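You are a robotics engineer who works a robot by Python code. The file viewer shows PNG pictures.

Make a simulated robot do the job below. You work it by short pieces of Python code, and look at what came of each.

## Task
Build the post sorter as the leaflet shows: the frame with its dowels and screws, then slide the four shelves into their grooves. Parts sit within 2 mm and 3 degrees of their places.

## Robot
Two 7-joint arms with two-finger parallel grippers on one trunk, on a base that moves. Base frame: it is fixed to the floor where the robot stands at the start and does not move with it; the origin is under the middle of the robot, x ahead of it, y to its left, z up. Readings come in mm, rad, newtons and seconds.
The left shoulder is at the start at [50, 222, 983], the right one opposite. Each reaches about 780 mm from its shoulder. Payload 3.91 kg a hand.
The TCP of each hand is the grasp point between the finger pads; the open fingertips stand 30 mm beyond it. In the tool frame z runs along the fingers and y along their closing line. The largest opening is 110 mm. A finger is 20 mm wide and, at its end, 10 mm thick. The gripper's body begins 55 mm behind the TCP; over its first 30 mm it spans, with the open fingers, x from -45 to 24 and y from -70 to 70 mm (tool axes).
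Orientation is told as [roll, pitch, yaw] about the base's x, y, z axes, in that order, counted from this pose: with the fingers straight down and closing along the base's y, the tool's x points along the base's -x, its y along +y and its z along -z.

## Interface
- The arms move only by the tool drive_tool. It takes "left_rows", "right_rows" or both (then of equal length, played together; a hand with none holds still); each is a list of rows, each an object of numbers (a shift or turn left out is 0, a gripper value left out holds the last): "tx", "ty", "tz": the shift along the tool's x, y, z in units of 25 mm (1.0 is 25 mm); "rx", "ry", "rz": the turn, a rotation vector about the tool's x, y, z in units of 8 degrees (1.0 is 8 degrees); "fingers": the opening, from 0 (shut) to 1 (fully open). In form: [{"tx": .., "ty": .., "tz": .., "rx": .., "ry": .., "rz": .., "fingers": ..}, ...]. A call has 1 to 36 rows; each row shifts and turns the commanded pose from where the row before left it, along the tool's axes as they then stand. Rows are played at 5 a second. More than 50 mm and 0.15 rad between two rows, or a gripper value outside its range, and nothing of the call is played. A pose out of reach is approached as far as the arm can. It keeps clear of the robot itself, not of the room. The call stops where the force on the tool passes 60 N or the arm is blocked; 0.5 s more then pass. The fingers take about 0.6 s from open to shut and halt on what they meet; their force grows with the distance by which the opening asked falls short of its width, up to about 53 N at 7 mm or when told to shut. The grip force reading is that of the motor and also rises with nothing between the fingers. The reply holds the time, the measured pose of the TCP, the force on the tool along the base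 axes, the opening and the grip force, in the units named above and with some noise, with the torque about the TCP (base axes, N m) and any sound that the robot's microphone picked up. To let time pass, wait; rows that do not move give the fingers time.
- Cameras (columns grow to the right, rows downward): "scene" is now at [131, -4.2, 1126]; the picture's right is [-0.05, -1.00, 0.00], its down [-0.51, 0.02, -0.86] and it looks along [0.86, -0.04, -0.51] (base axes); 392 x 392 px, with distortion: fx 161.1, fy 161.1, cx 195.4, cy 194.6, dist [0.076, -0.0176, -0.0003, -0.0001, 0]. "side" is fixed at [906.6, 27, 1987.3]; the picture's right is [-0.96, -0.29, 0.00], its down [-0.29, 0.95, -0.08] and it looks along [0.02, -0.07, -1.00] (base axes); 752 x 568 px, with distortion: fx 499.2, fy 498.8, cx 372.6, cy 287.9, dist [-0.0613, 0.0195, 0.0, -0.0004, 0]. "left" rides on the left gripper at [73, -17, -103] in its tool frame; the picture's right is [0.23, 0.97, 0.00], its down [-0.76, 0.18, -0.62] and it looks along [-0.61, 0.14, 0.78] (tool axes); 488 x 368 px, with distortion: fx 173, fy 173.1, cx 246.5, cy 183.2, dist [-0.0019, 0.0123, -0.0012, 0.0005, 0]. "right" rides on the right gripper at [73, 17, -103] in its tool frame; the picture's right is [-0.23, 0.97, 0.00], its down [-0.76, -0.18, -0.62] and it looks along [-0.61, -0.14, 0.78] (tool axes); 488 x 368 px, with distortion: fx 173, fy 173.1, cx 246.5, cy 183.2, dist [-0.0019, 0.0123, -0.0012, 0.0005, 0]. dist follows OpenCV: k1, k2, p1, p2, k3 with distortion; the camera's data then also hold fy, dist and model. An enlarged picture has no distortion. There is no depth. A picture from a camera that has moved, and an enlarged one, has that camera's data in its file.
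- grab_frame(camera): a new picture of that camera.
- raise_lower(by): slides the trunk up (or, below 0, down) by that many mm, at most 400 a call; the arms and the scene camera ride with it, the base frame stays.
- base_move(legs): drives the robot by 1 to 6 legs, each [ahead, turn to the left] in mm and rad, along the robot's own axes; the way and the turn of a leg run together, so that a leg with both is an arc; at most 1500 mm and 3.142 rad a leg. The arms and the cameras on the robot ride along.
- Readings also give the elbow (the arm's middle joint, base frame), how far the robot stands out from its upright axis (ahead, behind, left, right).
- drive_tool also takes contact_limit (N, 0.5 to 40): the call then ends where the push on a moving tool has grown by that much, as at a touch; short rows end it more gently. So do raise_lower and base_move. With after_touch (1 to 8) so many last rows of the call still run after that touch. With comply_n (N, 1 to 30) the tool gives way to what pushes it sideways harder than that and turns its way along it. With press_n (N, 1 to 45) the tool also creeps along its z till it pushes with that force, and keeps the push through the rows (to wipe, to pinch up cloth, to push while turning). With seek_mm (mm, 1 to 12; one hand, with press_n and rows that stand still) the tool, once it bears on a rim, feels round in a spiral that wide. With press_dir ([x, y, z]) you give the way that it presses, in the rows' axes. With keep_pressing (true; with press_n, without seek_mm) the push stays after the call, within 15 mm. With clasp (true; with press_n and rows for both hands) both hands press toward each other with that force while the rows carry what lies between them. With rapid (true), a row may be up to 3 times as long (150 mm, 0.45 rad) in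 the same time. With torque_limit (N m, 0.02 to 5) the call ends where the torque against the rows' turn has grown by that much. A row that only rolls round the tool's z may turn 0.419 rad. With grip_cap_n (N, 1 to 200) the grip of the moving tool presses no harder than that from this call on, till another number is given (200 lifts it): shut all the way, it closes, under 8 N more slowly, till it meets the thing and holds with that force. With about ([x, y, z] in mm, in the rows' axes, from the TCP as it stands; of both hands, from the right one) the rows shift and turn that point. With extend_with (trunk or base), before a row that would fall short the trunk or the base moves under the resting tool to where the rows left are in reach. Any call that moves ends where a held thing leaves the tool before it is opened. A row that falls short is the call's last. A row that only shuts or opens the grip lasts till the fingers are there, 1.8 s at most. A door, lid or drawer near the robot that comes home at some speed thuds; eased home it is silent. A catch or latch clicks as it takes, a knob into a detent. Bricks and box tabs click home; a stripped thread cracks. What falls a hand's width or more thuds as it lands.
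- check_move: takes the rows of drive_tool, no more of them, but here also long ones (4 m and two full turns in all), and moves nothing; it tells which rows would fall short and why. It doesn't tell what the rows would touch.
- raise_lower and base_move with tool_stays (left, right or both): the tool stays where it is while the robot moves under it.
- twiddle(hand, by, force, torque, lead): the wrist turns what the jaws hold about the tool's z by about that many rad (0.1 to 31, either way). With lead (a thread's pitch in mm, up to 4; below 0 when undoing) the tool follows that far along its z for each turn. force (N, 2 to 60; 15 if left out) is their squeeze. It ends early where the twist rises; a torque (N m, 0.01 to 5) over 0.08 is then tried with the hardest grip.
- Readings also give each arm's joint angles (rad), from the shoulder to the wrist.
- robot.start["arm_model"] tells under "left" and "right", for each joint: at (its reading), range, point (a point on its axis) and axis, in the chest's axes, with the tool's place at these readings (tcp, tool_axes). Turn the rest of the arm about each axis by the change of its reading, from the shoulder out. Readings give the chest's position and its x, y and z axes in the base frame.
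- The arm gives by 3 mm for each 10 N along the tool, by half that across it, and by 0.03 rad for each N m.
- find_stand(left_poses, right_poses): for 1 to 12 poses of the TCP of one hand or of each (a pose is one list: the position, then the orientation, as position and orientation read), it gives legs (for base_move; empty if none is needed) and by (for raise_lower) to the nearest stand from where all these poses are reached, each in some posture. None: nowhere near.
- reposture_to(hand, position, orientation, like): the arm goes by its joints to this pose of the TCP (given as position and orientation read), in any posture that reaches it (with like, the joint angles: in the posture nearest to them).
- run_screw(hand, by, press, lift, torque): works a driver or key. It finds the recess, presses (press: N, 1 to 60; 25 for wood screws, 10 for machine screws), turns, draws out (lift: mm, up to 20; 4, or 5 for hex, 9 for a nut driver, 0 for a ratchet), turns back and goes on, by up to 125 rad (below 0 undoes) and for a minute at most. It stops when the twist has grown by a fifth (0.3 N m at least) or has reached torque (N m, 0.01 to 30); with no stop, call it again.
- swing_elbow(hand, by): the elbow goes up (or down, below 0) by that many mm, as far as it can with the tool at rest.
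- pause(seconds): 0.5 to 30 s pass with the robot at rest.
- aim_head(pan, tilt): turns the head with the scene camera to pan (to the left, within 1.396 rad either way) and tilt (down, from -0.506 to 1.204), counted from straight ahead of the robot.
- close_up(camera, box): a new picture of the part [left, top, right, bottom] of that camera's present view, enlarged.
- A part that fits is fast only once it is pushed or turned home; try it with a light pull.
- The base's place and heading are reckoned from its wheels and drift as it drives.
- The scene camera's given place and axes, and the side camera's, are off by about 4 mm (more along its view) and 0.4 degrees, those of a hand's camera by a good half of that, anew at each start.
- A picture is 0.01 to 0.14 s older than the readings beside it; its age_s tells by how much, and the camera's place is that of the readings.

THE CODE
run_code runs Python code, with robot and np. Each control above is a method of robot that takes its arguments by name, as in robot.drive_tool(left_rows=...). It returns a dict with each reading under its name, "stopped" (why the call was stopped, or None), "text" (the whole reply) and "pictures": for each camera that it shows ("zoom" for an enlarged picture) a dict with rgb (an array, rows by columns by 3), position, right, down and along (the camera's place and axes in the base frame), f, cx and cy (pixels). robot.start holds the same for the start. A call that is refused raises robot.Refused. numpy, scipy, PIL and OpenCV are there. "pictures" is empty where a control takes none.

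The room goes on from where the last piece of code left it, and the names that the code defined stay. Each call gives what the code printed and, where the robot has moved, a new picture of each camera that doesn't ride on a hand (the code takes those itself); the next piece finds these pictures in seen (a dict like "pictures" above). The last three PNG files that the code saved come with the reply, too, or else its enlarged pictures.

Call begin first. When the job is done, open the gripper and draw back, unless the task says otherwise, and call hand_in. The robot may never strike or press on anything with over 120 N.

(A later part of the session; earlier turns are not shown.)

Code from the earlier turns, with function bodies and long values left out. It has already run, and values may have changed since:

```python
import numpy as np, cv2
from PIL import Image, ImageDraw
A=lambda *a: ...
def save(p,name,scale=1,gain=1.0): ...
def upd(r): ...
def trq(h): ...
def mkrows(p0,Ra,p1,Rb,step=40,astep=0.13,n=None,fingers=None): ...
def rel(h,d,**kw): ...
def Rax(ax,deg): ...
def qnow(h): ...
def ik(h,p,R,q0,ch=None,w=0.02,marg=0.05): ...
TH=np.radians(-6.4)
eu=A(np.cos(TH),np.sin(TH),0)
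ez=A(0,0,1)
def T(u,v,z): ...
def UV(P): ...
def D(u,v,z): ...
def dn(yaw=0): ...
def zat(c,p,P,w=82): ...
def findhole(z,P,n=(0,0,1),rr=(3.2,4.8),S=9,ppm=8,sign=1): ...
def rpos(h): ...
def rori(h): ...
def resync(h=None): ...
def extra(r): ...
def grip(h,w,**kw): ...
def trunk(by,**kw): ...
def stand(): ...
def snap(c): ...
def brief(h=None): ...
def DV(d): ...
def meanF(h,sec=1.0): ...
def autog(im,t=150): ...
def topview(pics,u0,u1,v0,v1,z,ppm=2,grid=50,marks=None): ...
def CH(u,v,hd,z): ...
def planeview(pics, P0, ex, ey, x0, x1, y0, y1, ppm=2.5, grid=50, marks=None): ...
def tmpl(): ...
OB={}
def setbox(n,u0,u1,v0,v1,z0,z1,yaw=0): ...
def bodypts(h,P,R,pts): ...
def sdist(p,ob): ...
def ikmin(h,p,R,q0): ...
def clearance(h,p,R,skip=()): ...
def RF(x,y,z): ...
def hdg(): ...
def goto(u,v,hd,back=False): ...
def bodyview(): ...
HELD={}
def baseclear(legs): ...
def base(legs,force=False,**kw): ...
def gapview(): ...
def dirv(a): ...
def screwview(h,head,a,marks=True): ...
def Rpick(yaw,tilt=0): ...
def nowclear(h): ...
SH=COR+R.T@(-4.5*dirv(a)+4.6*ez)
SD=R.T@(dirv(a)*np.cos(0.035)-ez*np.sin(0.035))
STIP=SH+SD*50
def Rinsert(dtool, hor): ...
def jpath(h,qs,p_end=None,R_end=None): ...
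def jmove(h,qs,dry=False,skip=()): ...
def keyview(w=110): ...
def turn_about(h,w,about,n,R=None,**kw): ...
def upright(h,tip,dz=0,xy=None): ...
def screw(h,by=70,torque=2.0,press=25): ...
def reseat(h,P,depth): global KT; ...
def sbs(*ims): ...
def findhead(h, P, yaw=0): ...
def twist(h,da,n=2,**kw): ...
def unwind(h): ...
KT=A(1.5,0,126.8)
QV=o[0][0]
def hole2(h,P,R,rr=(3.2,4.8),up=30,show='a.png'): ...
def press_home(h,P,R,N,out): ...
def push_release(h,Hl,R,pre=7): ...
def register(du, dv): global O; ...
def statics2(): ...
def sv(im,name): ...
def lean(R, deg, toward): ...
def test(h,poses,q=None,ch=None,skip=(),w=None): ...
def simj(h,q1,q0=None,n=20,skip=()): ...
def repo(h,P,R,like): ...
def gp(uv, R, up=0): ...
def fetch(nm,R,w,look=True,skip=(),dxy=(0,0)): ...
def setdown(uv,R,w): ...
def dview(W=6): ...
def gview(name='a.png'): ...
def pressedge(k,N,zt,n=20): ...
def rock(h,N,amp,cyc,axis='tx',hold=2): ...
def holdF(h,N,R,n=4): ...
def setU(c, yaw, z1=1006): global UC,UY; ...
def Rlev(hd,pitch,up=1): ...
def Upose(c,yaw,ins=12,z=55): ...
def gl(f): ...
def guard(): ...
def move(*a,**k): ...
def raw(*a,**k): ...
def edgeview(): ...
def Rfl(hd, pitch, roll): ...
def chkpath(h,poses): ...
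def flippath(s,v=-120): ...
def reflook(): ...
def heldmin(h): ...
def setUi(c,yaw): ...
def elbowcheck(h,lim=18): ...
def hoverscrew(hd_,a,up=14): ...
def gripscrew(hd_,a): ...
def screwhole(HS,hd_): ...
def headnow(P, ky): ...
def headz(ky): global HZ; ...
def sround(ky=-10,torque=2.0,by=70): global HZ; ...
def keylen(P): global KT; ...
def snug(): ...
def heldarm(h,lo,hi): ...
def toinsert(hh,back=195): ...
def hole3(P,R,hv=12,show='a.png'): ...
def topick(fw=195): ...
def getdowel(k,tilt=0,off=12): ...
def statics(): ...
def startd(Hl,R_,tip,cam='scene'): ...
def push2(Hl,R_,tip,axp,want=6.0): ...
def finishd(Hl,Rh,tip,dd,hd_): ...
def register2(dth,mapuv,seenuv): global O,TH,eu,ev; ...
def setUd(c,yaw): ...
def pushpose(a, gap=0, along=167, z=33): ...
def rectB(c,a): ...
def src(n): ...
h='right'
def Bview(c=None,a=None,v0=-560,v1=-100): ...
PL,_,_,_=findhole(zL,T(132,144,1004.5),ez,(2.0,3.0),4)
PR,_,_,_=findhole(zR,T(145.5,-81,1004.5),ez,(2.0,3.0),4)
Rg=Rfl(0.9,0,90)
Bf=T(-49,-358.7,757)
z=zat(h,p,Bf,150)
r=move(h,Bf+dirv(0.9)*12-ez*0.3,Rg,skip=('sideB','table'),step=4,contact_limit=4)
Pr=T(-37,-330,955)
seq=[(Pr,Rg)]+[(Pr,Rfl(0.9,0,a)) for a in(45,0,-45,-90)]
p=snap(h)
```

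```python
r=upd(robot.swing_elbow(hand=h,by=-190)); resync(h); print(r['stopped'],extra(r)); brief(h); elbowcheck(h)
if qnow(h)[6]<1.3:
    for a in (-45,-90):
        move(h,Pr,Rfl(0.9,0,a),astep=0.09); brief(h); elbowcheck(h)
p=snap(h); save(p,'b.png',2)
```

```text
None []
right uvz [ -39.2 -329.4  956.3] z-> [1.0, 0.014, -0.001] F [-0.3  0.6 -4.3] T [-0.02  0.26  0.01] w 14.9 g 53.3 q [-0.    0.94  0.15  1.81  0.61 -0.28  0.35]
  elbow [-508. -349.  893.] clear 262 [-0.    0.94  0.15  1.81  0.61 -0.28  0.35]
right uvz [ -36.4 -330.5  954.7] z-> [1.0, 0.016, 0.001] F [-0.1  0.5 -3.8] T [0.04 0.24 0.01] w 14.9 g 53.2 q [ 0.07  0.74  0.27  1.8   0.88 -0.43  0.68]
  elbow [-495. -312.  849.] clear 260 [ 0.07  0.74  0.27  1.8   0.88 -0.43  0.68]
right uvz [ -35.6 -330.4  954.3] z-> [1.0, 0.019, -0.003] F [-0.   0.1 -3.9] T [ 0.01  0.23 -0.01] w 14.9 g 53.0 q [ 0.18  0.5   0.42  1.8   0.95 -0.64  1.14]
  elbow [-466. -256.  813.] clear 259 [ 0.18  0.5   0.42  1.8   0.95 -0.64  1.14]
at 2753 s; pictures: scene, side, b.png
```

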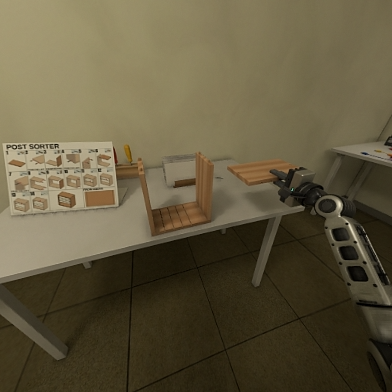

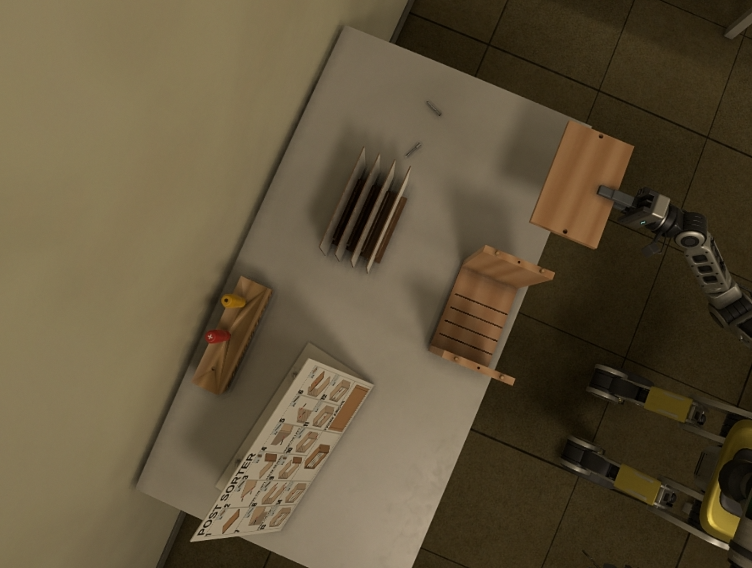

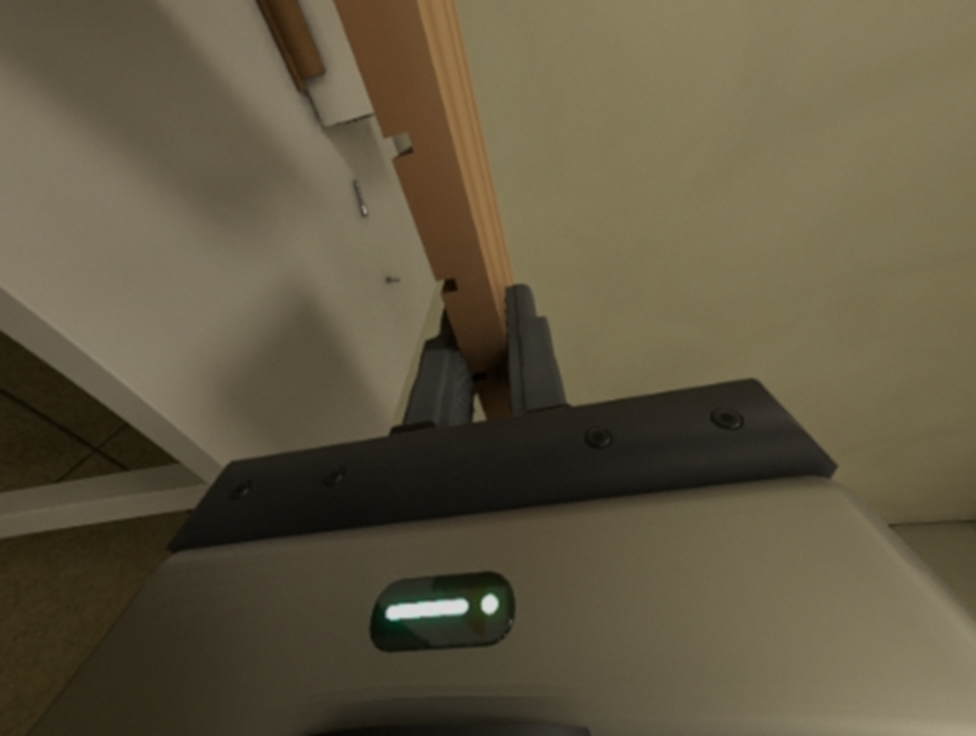

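```python
Rb=Rfl(1.0,0,-90)
seq=[(T(-37,-300,1065),Rb),(T(30,-200,1065),Rb),(T(36,9,1065),Rb),(T(36,9,1035),Rb)]
test(h,seq); chkpath(h,seq)
for P,R in seq[:3]: move(h,P,R,step=20)
brief(h); elbowcheck(h)
def Bmeas(show=True,dz=0):
    zt=rpos(h)[2]+7.5+dz; sd=snap('side'); out=[];ims=[]
    for P in (PL,PR):
        Q=P.copy(); Q[2]=zt; z=zat('side',sd,Q,125); out.append(z)
        c=UV(Q); ims.append(topview([z],c[0]-100,c[0]+100,c[1]-40,c[1]+40,zt,4.5,20,marks=[c[:2]]))
    sv(sbs(*ims),'a.png'); return out
zs=Bmeas()
```

```text
[ -37. -300. 1065.] q [ 0.42  0.57  0.35  1.95  0.72 -0.93  1.48] err 0.0 marg 0.56 sw 361 elb [-412. -273.  846.] {}
[  30. -200. 1065.] q [ 0.62  0.37  0.05  1.86  0.33 -0.91  1.64] err 0.0 marg 0.59 sw 383 elb [-352. -216.  850.] {}
[  36.    9. 1065.] q [ 0.78  0.11 -0.48  1.81 -0.29 -1.06  2.13] err 0.0 marg 0.52 sw 393 elb [-310. -131.  864.] {}
[  36.    9. 1035.] q [ 0.7   0.11 -0.47  1.81 -0.34 -0.99  2.16] err 0.0 marg 0.51 sw 394 elb [-326. -130.  847.] {}
5 every row is in reach
right uvz [  34.9   10.7 1063.4] z-> [1.0, 0.025, 0.0] F [-0.3 -1.  -4.1] T [-0.01  0.25  0.01] w 14.9 g 52.5 q [ 0.67 -0.18 -0.22  1.81 -0.33 -0.95  1.76]
  elbow [-335.  -47.  845.] clear 165 [ 0.67 -0.18 -0.22  1.81 -0.33 -0.95  1.76]
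at 2759 s; pictures: scene, side, a.png
```

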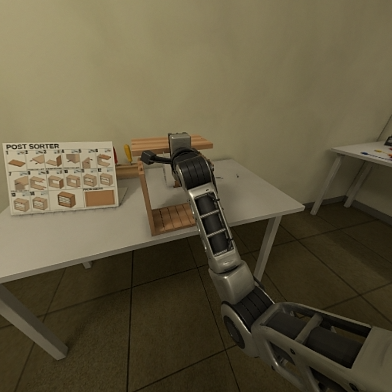

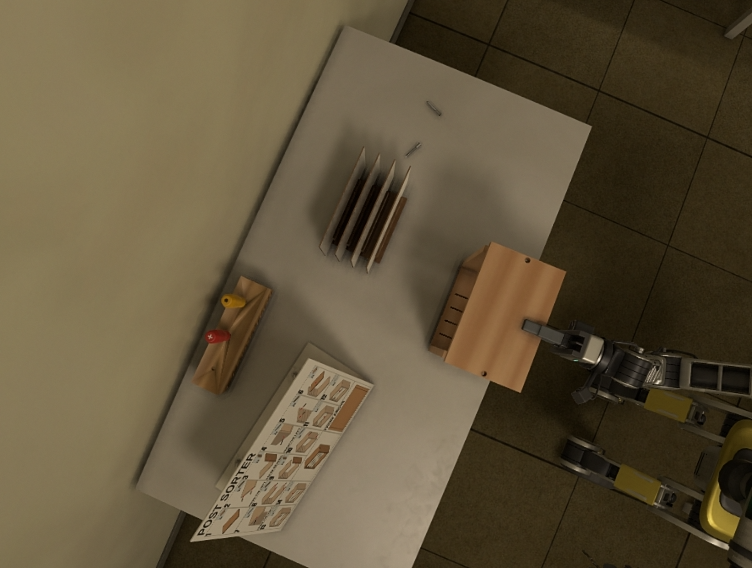

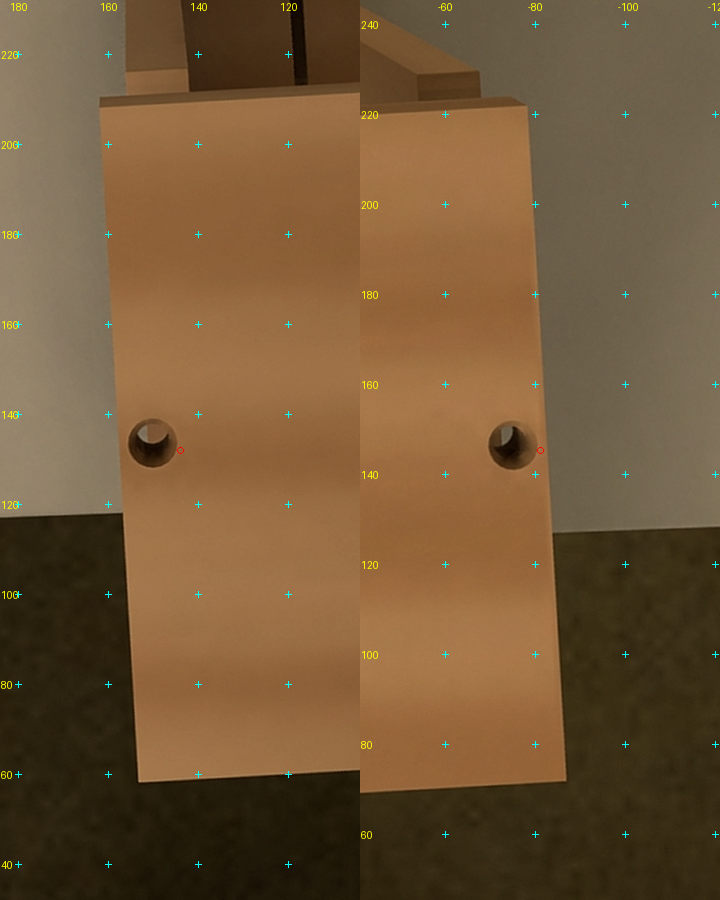

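```python
def Boff(dz=0,show=True):
    zt=rpos(h)[2]+7.5+dz; sd=snap('side'); d=[];ims=[]
    for P in (PL,PR):
        Q=P.copy(); Q[2]=zt; z=zat('side',sd,Q,125)
        Y,r,sc,im=findhole(z,Q,ez,(4.9,5.9),9); d.append(UV(Y)[:2]-UV(Q)[:2]); c=UV(Q)
        ims.append(topview([z],c[0]-90,c[0]+90,c[1]-25,c[1]+25,zt,4.5,20,marks=[c[:2],UV(Y)[:2]]))
        print('off',d[-1].round(2),'r %.2f sc %.2f'%(r,sc))
    if show: sv(sbs(*ims),'a.png')
    m=(d[0]+d[1])/2; a=np.degrees(-(d[0][0]-d[1][0])/225); print('mean',m.round(2),'yaw %.2f'%a,'tcp',UV(rpos(h)).round(1)); return m,a
P=rpos(h)+D(-1.3,-6,0); P[2]=1027.5
move(h,P,Rb,step=8); brief(h)
m,a=Boff()
sc=snap('scene'); 
zl=zat('scene',sc,T(25,120,1012),66); zr=zat('scene',sc,T(25,-108,1012),66)
sv(sbs(Image.fromarray(autog(zl['rgb'])),Image.fromarray(autog(zr['rgb']))),'b.png')
p=snap(h); save(zat(h,p,T(60,116,1012),140),'c.png',2)
```

```text
right uvz [  33.8    3.4 1028.7] z-> [1.0, 0.017, 0.001] F [ 0.4  0.2 -2.5] T [ 0.04  0.24 -0.03] w 14.9 g 53.5 q [ 0.57 -0.17 -0.21  1.82 -0.35 -0.86  1.77]
off [ 1.68 -0.15] r 5.39 sc 0.99
off [-0.72 -0.18] r 5.41 sc 0.95
mean [ 0.48 -0.17] yaw -0.61 tcp [  33.8    3.4 1028.7]
at 2760 s; pictures: scene, side, a.png, b.png, c.png
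```

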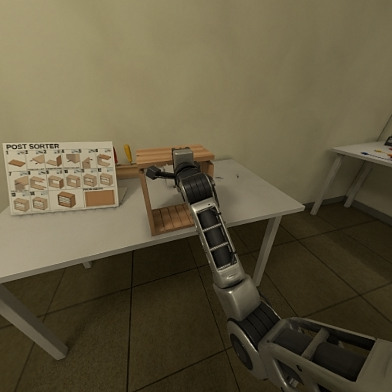

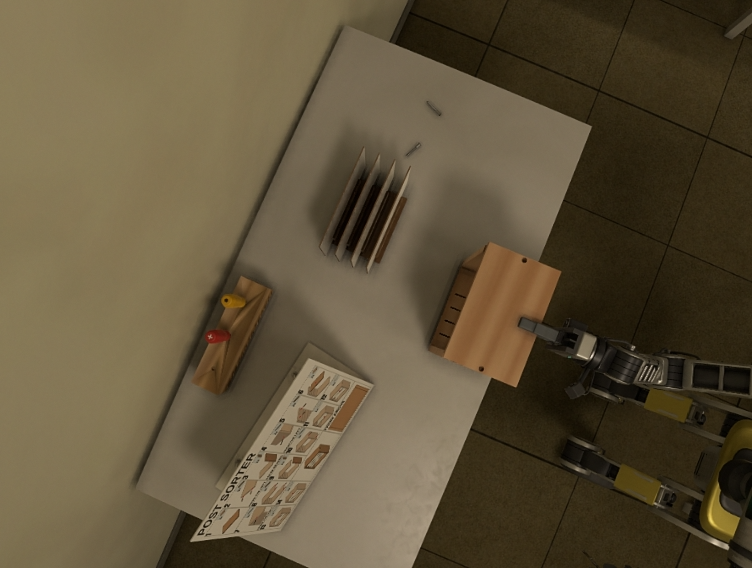

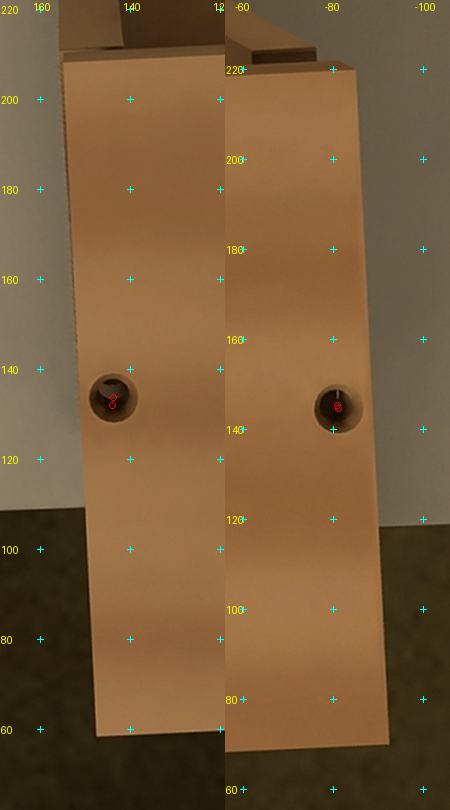

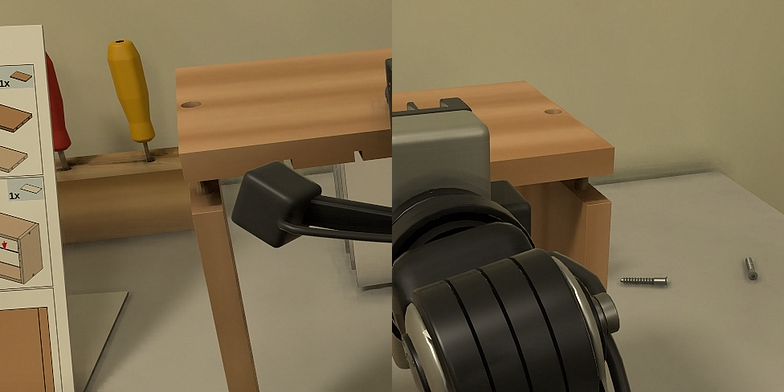

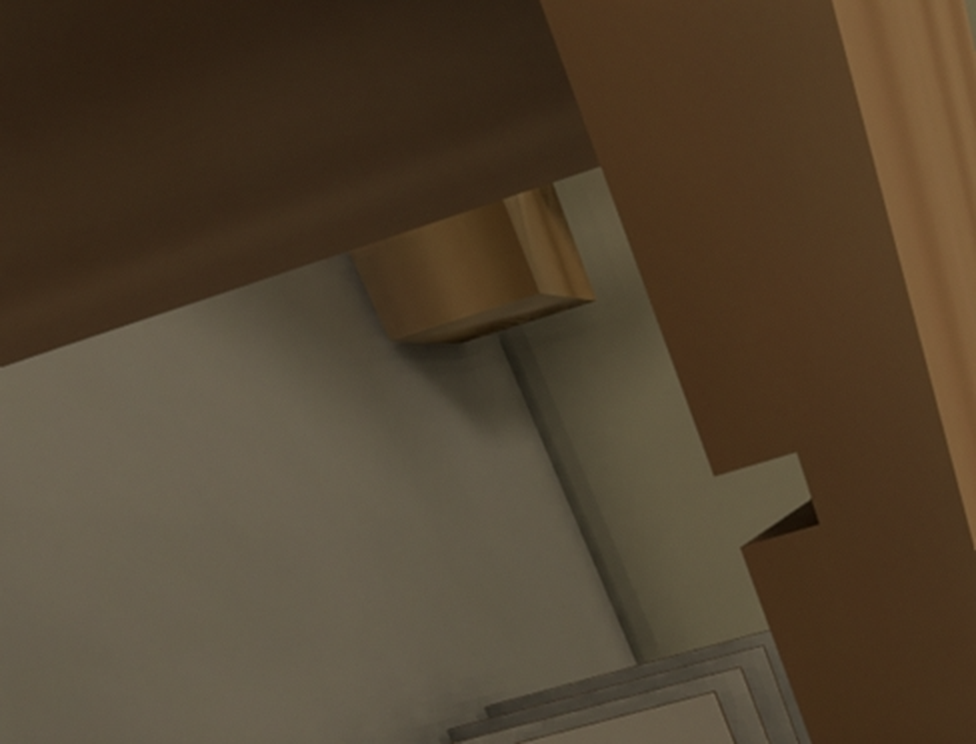

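```python
def Bfix(m,a,dz=0):
    R=rori(h); C=rpos(h)+R@A(0,0,63); R2=Rax(ez,-a)@R; P2=C-D(m[0],m[1],0)+ez*dz-R2@A(0,0,63)
    rows=mkrows(rpos(h),R,P2,R2,n=2)+[{}]
    r=upd(robot.drive_tool(right_rows=rows)); resync(h)
Bfix(m,a,-5); m,a=Boff(); brief(h)
if np.linalg.norm(m)>0.3 or abs(a)>0.15: Bfix(m*0.8,a*0.8); m,a=Boff(); brief(h)
sc=snap('scene'); 
zl=zat('scene',sc,T(25,120,1012),66); zr=zat('scene',sc,T(25,-108,1012),66)
sv(sbs(Image.fromarray(autog(zl['rgb'])),Image.fromarray(autog(zr['rgb']))).resize((1568,784),Image.LANCZOS),'b.png')
```

```text
off [-0.36 -0.15] r 5.39 sc 0.99
off [-0.88 -0.12] r 5.41 sc 0.94
mean [-0.62 -0.13] yaw -0.13 tcp [  33.4    4.5 1023.1]
right uvz [  33.4    4.5 1023.1] z-> [1.0, 0.024, 0.001] F [ 0.2  0.1 -4.2] T [0.03 0.19 0.01] w 14.9 g 53.4 q [ 0.55 -0.16 -0.21  1.82 -0.34 -0.85  1.77]
off [-0.4   0.03] r 5.39 sc 0.99
off [-1.1   0.05] r 5.42 sc 0.97
mean [-0.75  0.04] yaw -0.18 tcp [  33.5    4.8 1023.5]
right uvz [  33.5    4.8 1023.5] z-> [1.0, 0.024, 0.001] F [ 0.4  0.8 -3.5] T [0.01 0.23 0.04] w 14.9 g 53.1 q [ 0.55 -0.16 -0.21  1.82 -0.34 -0.85  1.77]
Traceback (most recent call last):
  File "code277", line 9, in <module>
    sv(sbs(Image.fromarray(autog(zl['rgb'])),Image.fromarray(autog(zr['rgb']))).resize((1568,784),Image.LANCZOS),'b.png')
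       ~~~~~~~~~~~~~~~~~~~~~~~~~~~~~~~~~~~~~~~~~~~~~~~~~~~~~~~~~~~~~~~~~~~~~~~~~~~~~~~^^^^^^^^^^^^^^^^^^^^^^^^^^
TypeError: 'tuple' object cannot be interpreted as an integer
at 2762 s; pictures: scene, side, a.png
```

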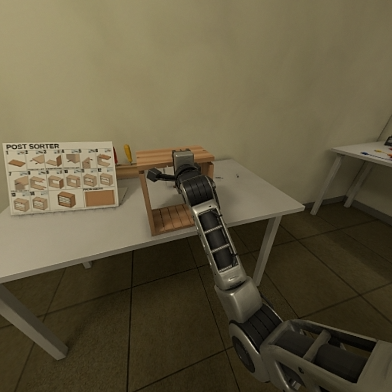

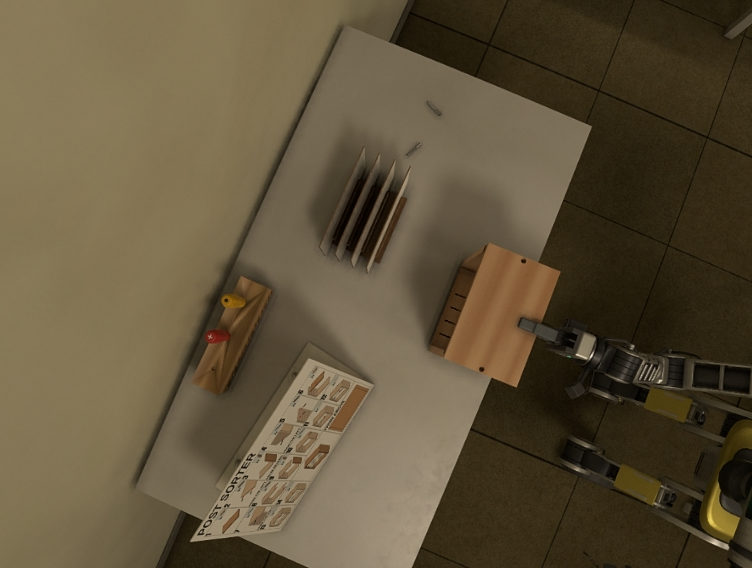

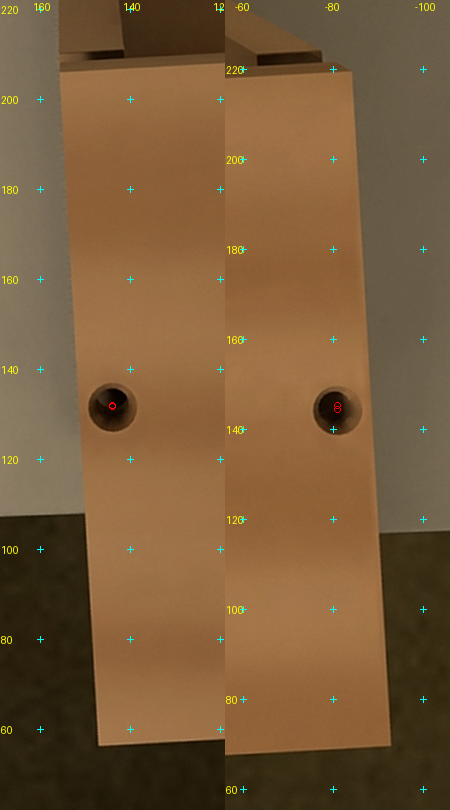

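```python
Bfix(m,a); m,a=Boff(show=False)
def Bscene(z=1012,vl=120,vr=-108,u=25):
    sc=snap('scene'); zl=zat('scene',sc,T(u,vl,z),50); zr=zat('scene',sc,T(u,vr,z),50)
    sv(Image.fromarray(sbs(autog(zl['rgb']),autog(zr['rgb']))).resize((1400,700),Image.LANCZOS),'b.png')
for i in range(4):
    raw(h,-ez*1.0,1); F=meanF(h,0.5); print(round(rpos(h)[2],1),F.round(1),DV(trq(h)).round(2))
    if F[2]>-1: break
m,a=Boff(); Bscene()
```

```text
off [-0.48  0.57] r 5.40 sc 0.99
off [0.61 0.51] r 5.41 sc 0.97
mean [0.07 0.54] yaw 0.28 tcp [  34.8    5.  1022.5]
1021.7 [ 0.4  0.  -3.4] [ 0.01  0.23 -0.01]
1021.5 [ 0.1  0.  -3.7] [0.01 0.27 0.01]
1021.7 [-0.   0.1 -3.9] [-0.02  0.26 -0.13]
1018.8 [-0.6 -0.1 -3.5] [ 0.02  0.15 -0.07]
off [0.86 0.56] r 5.40 sc 0.99
off [1.47 0.56] r 5.42 sc 0.97
mean [1.16 0.56] yaw 0.15 tcp [  36.     3.8 1018.8]
at 2766 s; pictures: scene, side, a.png, b.png
```

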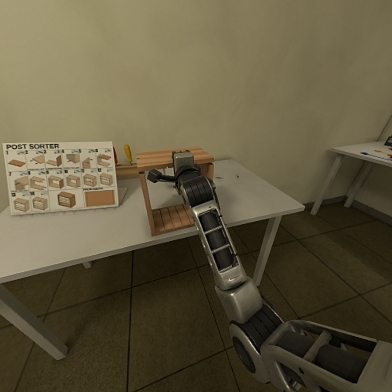

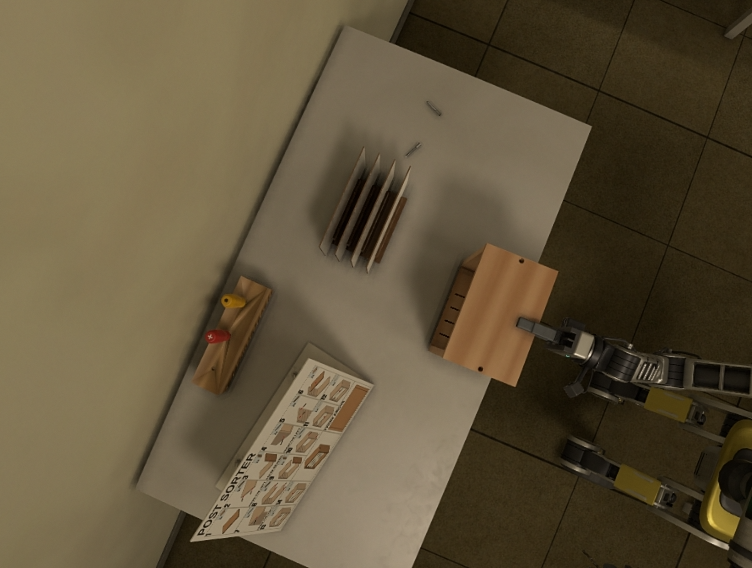

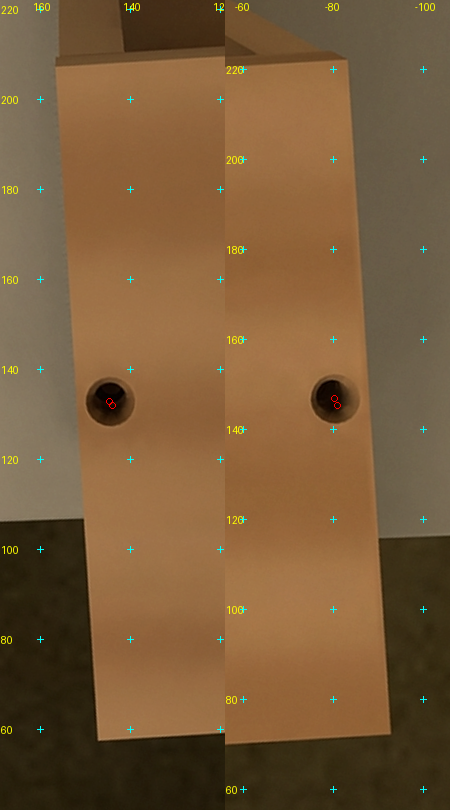

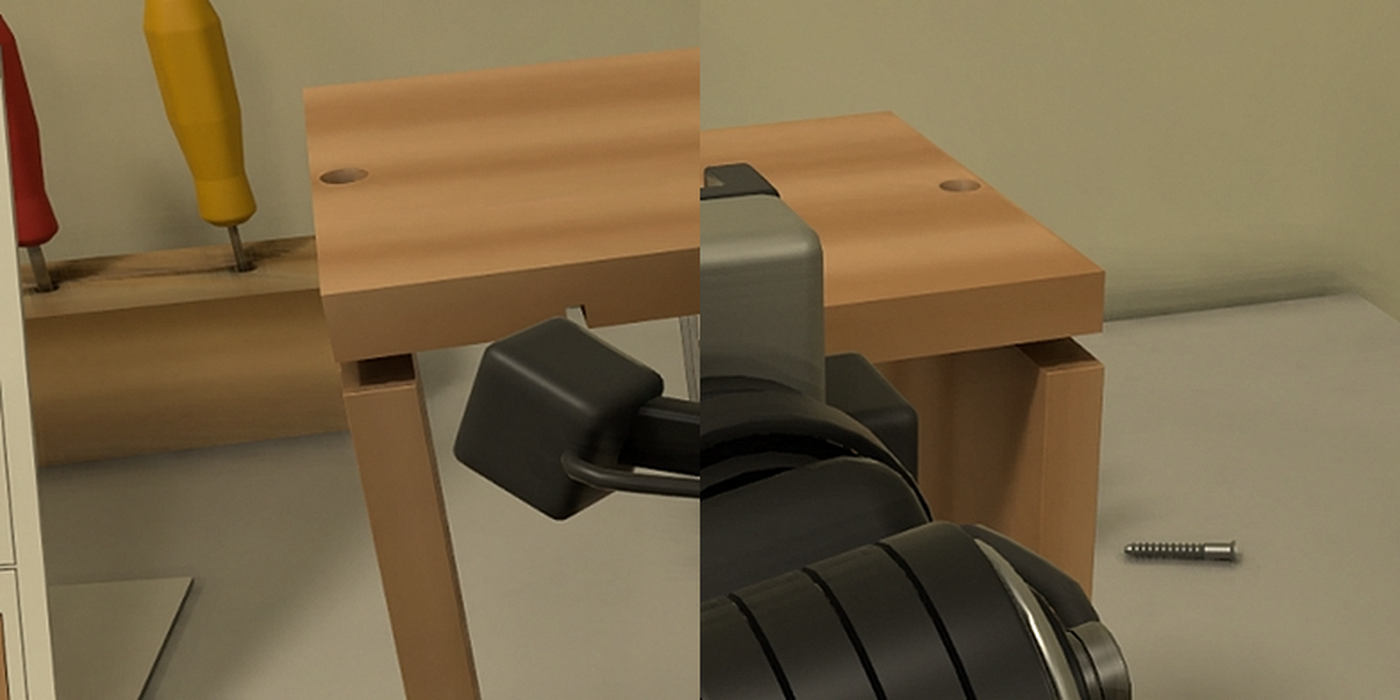

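```python
for i in range(7):
    raw(h,-ez*1.2,1); F=meanF(h,0.5); print(UV(rpos(h)).round(1),F.round(1),DV(trq(h)).round(2),DV(rori(h)[:,2]).round(3),DV(rori(h)[:,0]).round(3))
    if F[2]>8: break
m,a=Boff(); Bscene()
```

```text
[  34.7    3.5 1017.8] [0.3 0.1 1.9] [ 0.07  0.07 -0.04] [1.   0.03 0.  ] [-0.03  1.    0.  ]
[  34.7    3.5 1017.4] [ 0.6 -0.   3.9] [0.03 0.08 0.  ] [1.   0.03 0.01] [-0.03  1.   -0.  ]
[  34.7    3.5 1017.4] [ 3.6 -0.2  4.2] [ 0.07  0.02 -0.02] [1.   0.03 0.01] [-0.03  1.   -0.  ]
[  35.7    4.1 1017.1] [ 3.6 -0.6  5.7] [ 0.05  0.04 -0.02] [1.   0.03 0.01] [-0.03  1.    0.  ]
[  35.6    4.1 1016.9] [ 4.1 -1.2  6.6] [ 0.1   0.06 -0.02] [1.   0.03 0.01] [-0.03  1.    0.  ]
[  35.6    4.1 1016.6] [ 3.8 -0.1  8. ] [ 0.1   0.05 -0.04] [1.   0.03 0.01] [-0.03  1.    0.  ]
off [0.23 0.15] r 5.39 sc 0.99
off [0.94 0.11] r 5.42 sc 0.96
mean [0.58 0.13] yaw 0.18 tcp [  35.6    4.1 1016.6]
at 2772 s; pictures: scene, side, a.png, b.png
```

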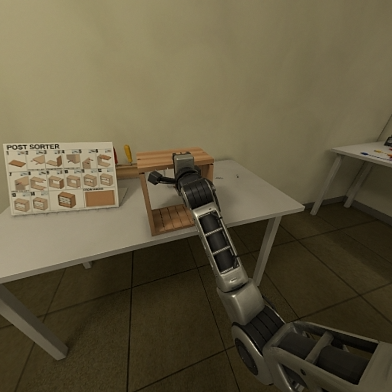

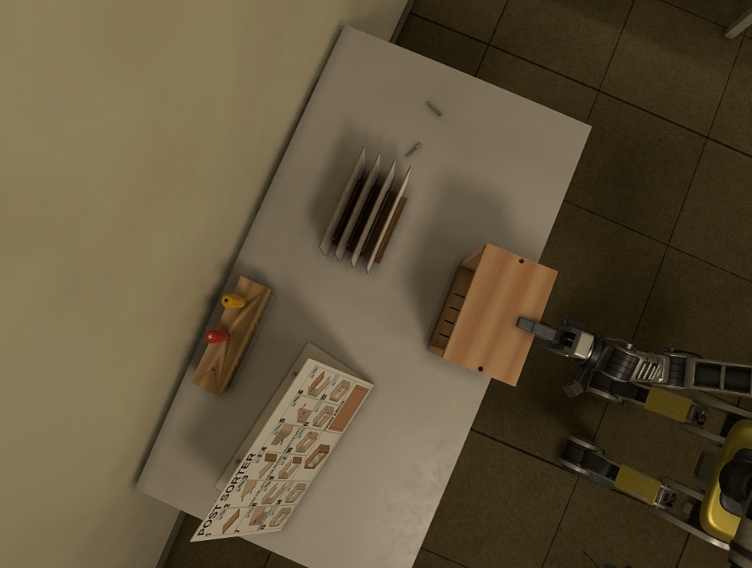

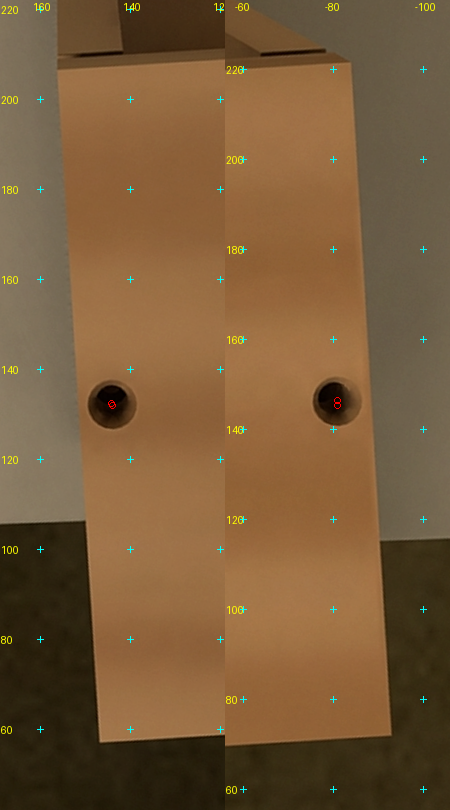

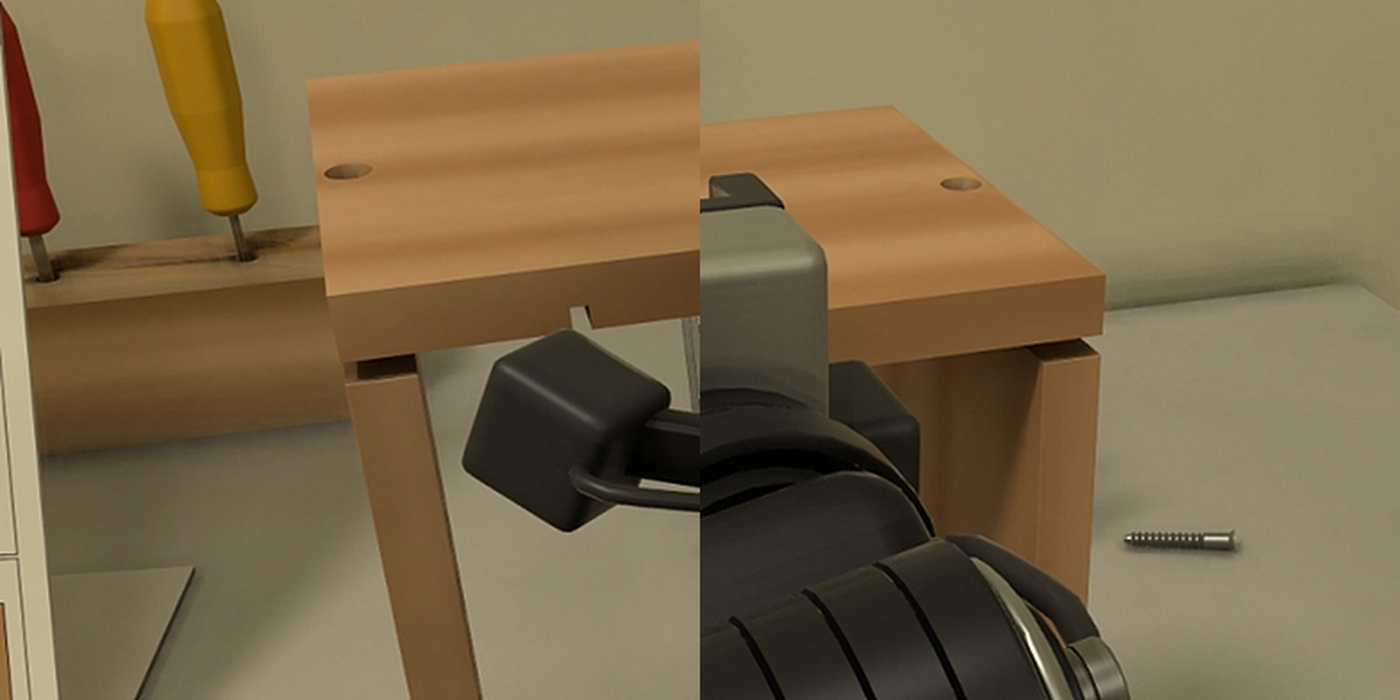

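```python
raw(h,ez*3.5-eu*1.0,2); F=meanF(h,0.5); print(F.round(1),rpos(h)[2])
if F[2]>3: raw(h,ez*1.5,2); print(meanF(h,0.5).round(1))
grip(h,40); HELD[h]=[]; brief(h)
move(h,rpos(h)-rori(h)[:,2]*70,step=8,skip=('w_top','w_bot','w_side'),contact_limit=6); brief(h)
UCEN=UV(T(35.3,4.1,0)+dirv(1.6)*63)[:2]; print(UCEN)
def setF(c,yaw,zt=1020):
    setU(c,yaw,zt); OB['w_B']=(T(*c,zt-8),Rax(ez,np.degrees(TH)+yaw),A(120,75,8))
setF(UCEN,-88.4,1025); sk=('w_top','w_bot','w_side','w_B')
p=snap(h); 
Fp=T(*UCEN,1004.5)-dirv(1.6)*75
sv(planeview([p],Fp,-dirv(91.6),ez,-140,140,-60,40,4,20),'a.png'); save(p,'c.png',2); Bscene()
```

```text
[ 4.8 -0.5  3.6] 1016.7
[ 4.5 -0.6  1.2]
right uvz [  35.6    4.3 1017.2] z-> [0.999, 0.031, 0.011] F [-1.3 -0.7  0.4] T [-0.01  0.03  0.  ] w 39.8 g 0.2 q [ 0.54 -0.15 -0.22  1.81 -0.34 -0.81  1.79]
right uvz [ -37.1    1.9 1016.8] z-> [1.0, 0.03, 0.001] F [-0.3  0.4  0. ] T [-0.    0.02 -0.01] w 39.8 g 0.1 q [ 0.37 -0.15 -0.28  2.11 -0.36 -0.95  1.75]
[98.28  5.86]
at 2779 s; pictures: scene, side, a.png, c.png, b.png
```

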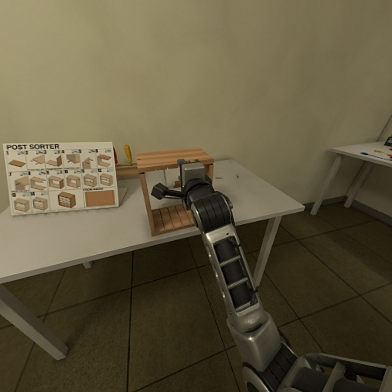

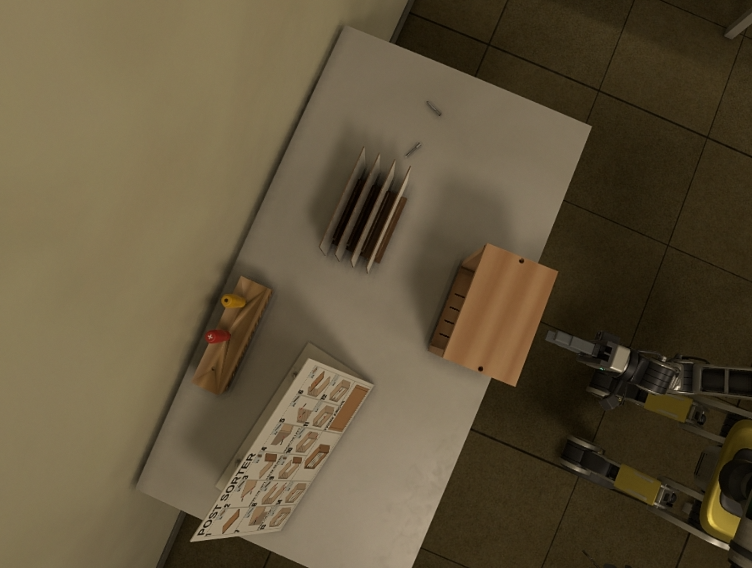

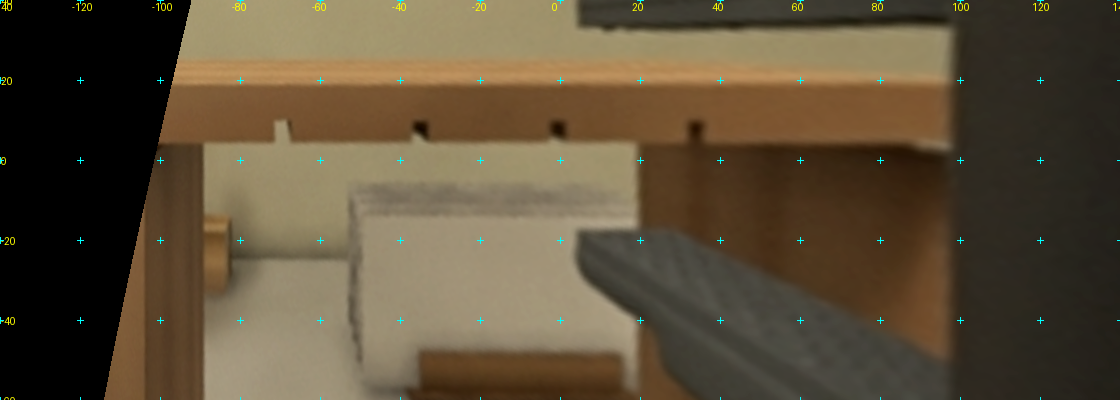

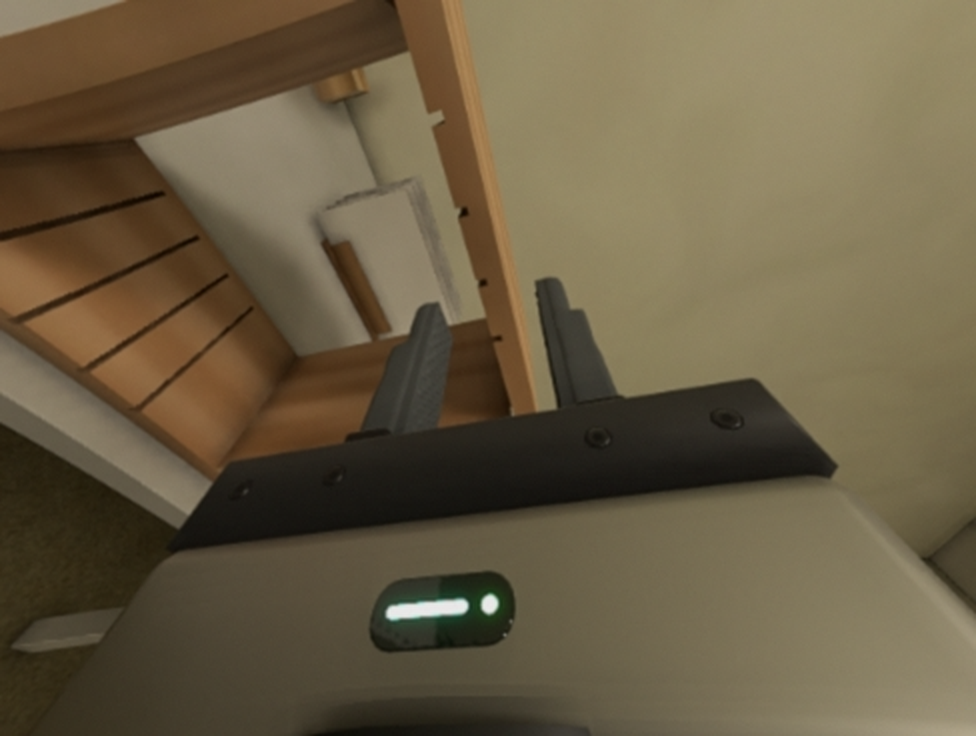

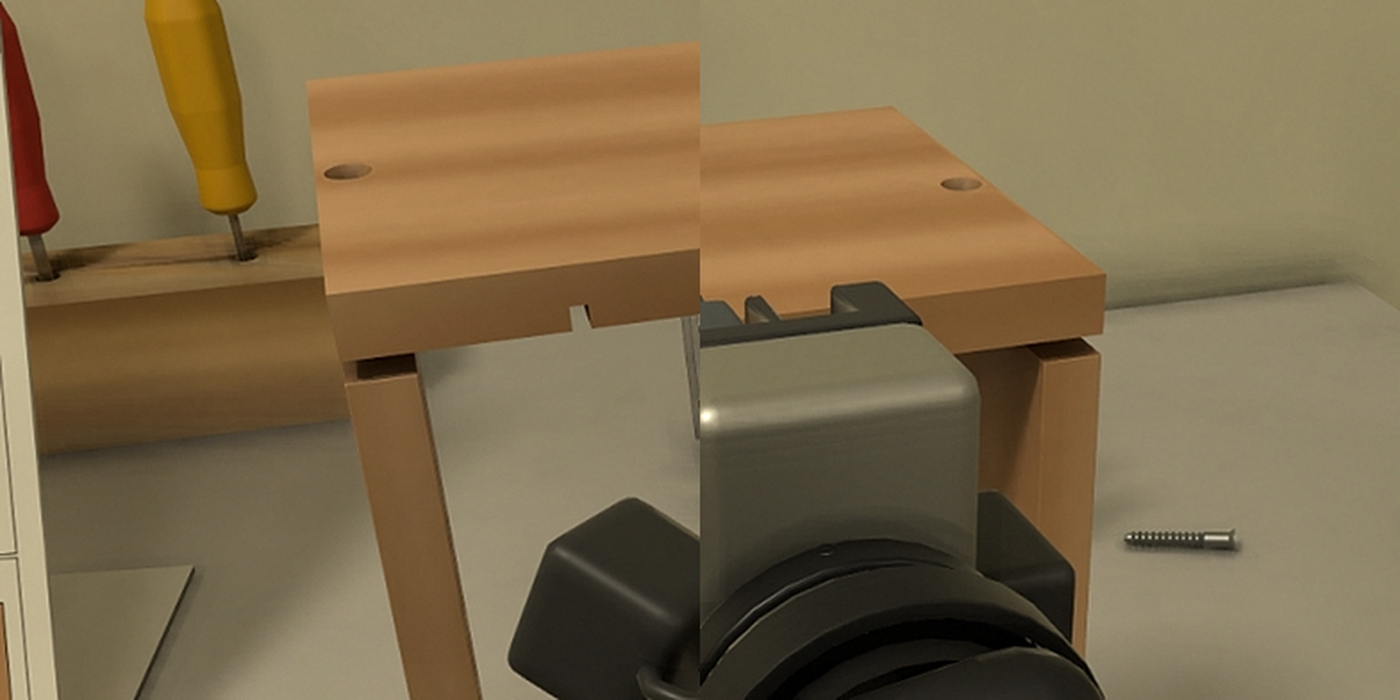

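```python
print(SH,SD,STIP,QV,KT)
Ri=Rinsert(SD,dirv(27)); print(DV(Ri[:,0]),DV(Ri[:,1]),DV(Ri[:,2]))
```

```text
[13.82 -0.   24.82] [-0.98  0.    0.17] [-35.42   0.    33.51] [ 1.    0.46 -1.56  2.18  0.18 -1.39 -1.84] [  1.5   0.  128.7]
[0.15 0.08 0.98] [ 0.45 -0.89  0.  ] [ 0.88  0.45 -0.17]
at 2779 s; pictures: none, as the robot has not moved
```

```python
seq=[(T(-90,-150,1030),Rfl(1,0,-90))]
test(h,seq); move(h,*seq[0]); trunk(45); stand(); brief()
ch=CH(-360,116,0,1108)
for uv in[(146,118),(50,118),(146,-107),(50,-107)]:
    q,e,ea,pts=ik(h,T(*uv,1054),dn(100),A(2.0,0.5,-1.7,1.6,1.8,-1.6,-1),ch); print(uv,q,round(e,1),round(np.linalg.norm(pts[5]-pts[1])),UV(pts[3]).round())
Pt=RF(400,-150,1120); q1,e,ea,_=ik(h,Pt,dn(100),A(2.0,0.5,-1.7,1.6,1.8,-1.6,-1)); print(q1,e); simj(h,q1)
```

```text
[ -90. -150. 1030.] q [ 0.24  0.34  0.07  2.37  0.18 -1.04  1.79] err 0.0 marg 0.14 sw 257 elb [-443. -205.  797.] {}
stand uv [-583.  115. 1108.] heading 0.4
left uvz [-242.9  366.2 1161.9] z-> [0.002, 0.003, -1.0] F [-0.2 -0.3 -0.8] T [-0.01  0.03  0.03] w 20.9 g 48.1 q [ 2.64  0.93 -2.05  1.87  2.26 -1.8   1.04]
right uvz [ -90.9 -149.8 1077.1] z-> [1.0, 0.024, -0.01] F [ 0.6 -0.3  0.3] T [0.02 0.01 0.  ] w 39.8 g 0.1 q [ 0.26  0.23  0.12  2.38  0.21 -1.08  1.66]
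(146, 118) [ 1.93  0.07 -1.69  1.06  1.92 -1.67 -0.77] 0.0 526 [ -30. -109. 1210.]
(50, 118) [ 2.02  0.23 -1.68  1.56  2.   -1.58 -0.44] 0.0 445 [ -44. -155. 1233.]
(146, -107) [ 2.    0.67 -1.79  1.39  1.89 -1.68 -1.05] 0.0 476 [ -85. -276. 1206.]
(50, -107) [ 2.09  0.9  -1.77  1.85  1.93 -1.69 -0.8 ] 0.0 385 [-133. -327. 1204.]
[ 2.22  0.66 -1.73  1.73  2.11 -1.73 -0.67] 0.0022905683473788342
box [-182. -150. 1072.] [ -79.  128. 1129.] {}
at 2781 s; pictures: scene, side
```

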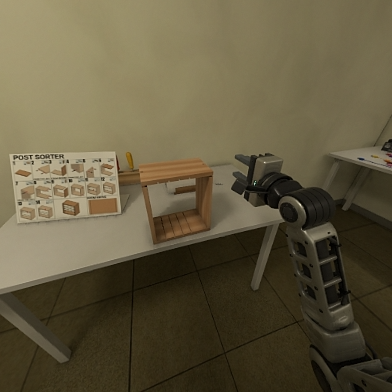

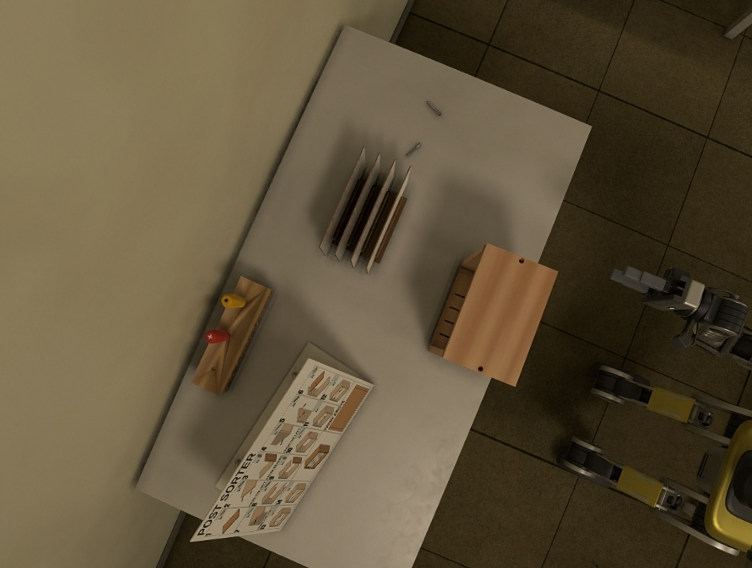

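```python
repo(h,Pt,dn(100),q1); grip(h,0,grip_cap_n=30)
print(baseclear([[220,0]]))
base([[220,0]]); stand(); brief()
p=snap(h); save(p,'c.png',2)
sv(topview([p],-20,220,-160,160,1024,3,20,marks=[rectB(UCEN,91.6)]),'a.png')
```

```text
None [] [ 2.21  0.67 -1.72  1.74  2.1  -1.73 -0.67]
{}
stand uv [-367.  117. 1110.] heading 0.9
left uvz [ -27.8  368.5 1163.1] z-> [0.004, 0.004, -1.0] F [ 0.6  0.1 -0.9] T [-0.03  0.01  0.03] w 20.9 g 48.7 q [ 2.64  0.93 -2.05  1.87  2.26 -1.8   1.04]
right uvz [  35.1  -28.9 1120.2] z-> [0.001, -0.002, -1.0] F [0.4 0.6 0.9] T [0.01 0.03 0.03] w 0.1 g 40.7 q [ 2.21  0.67 -1.72  1.74  2.1  -1.73 -0.67]
at 2790 s; pictures: scene, side, c.png, a.png
```

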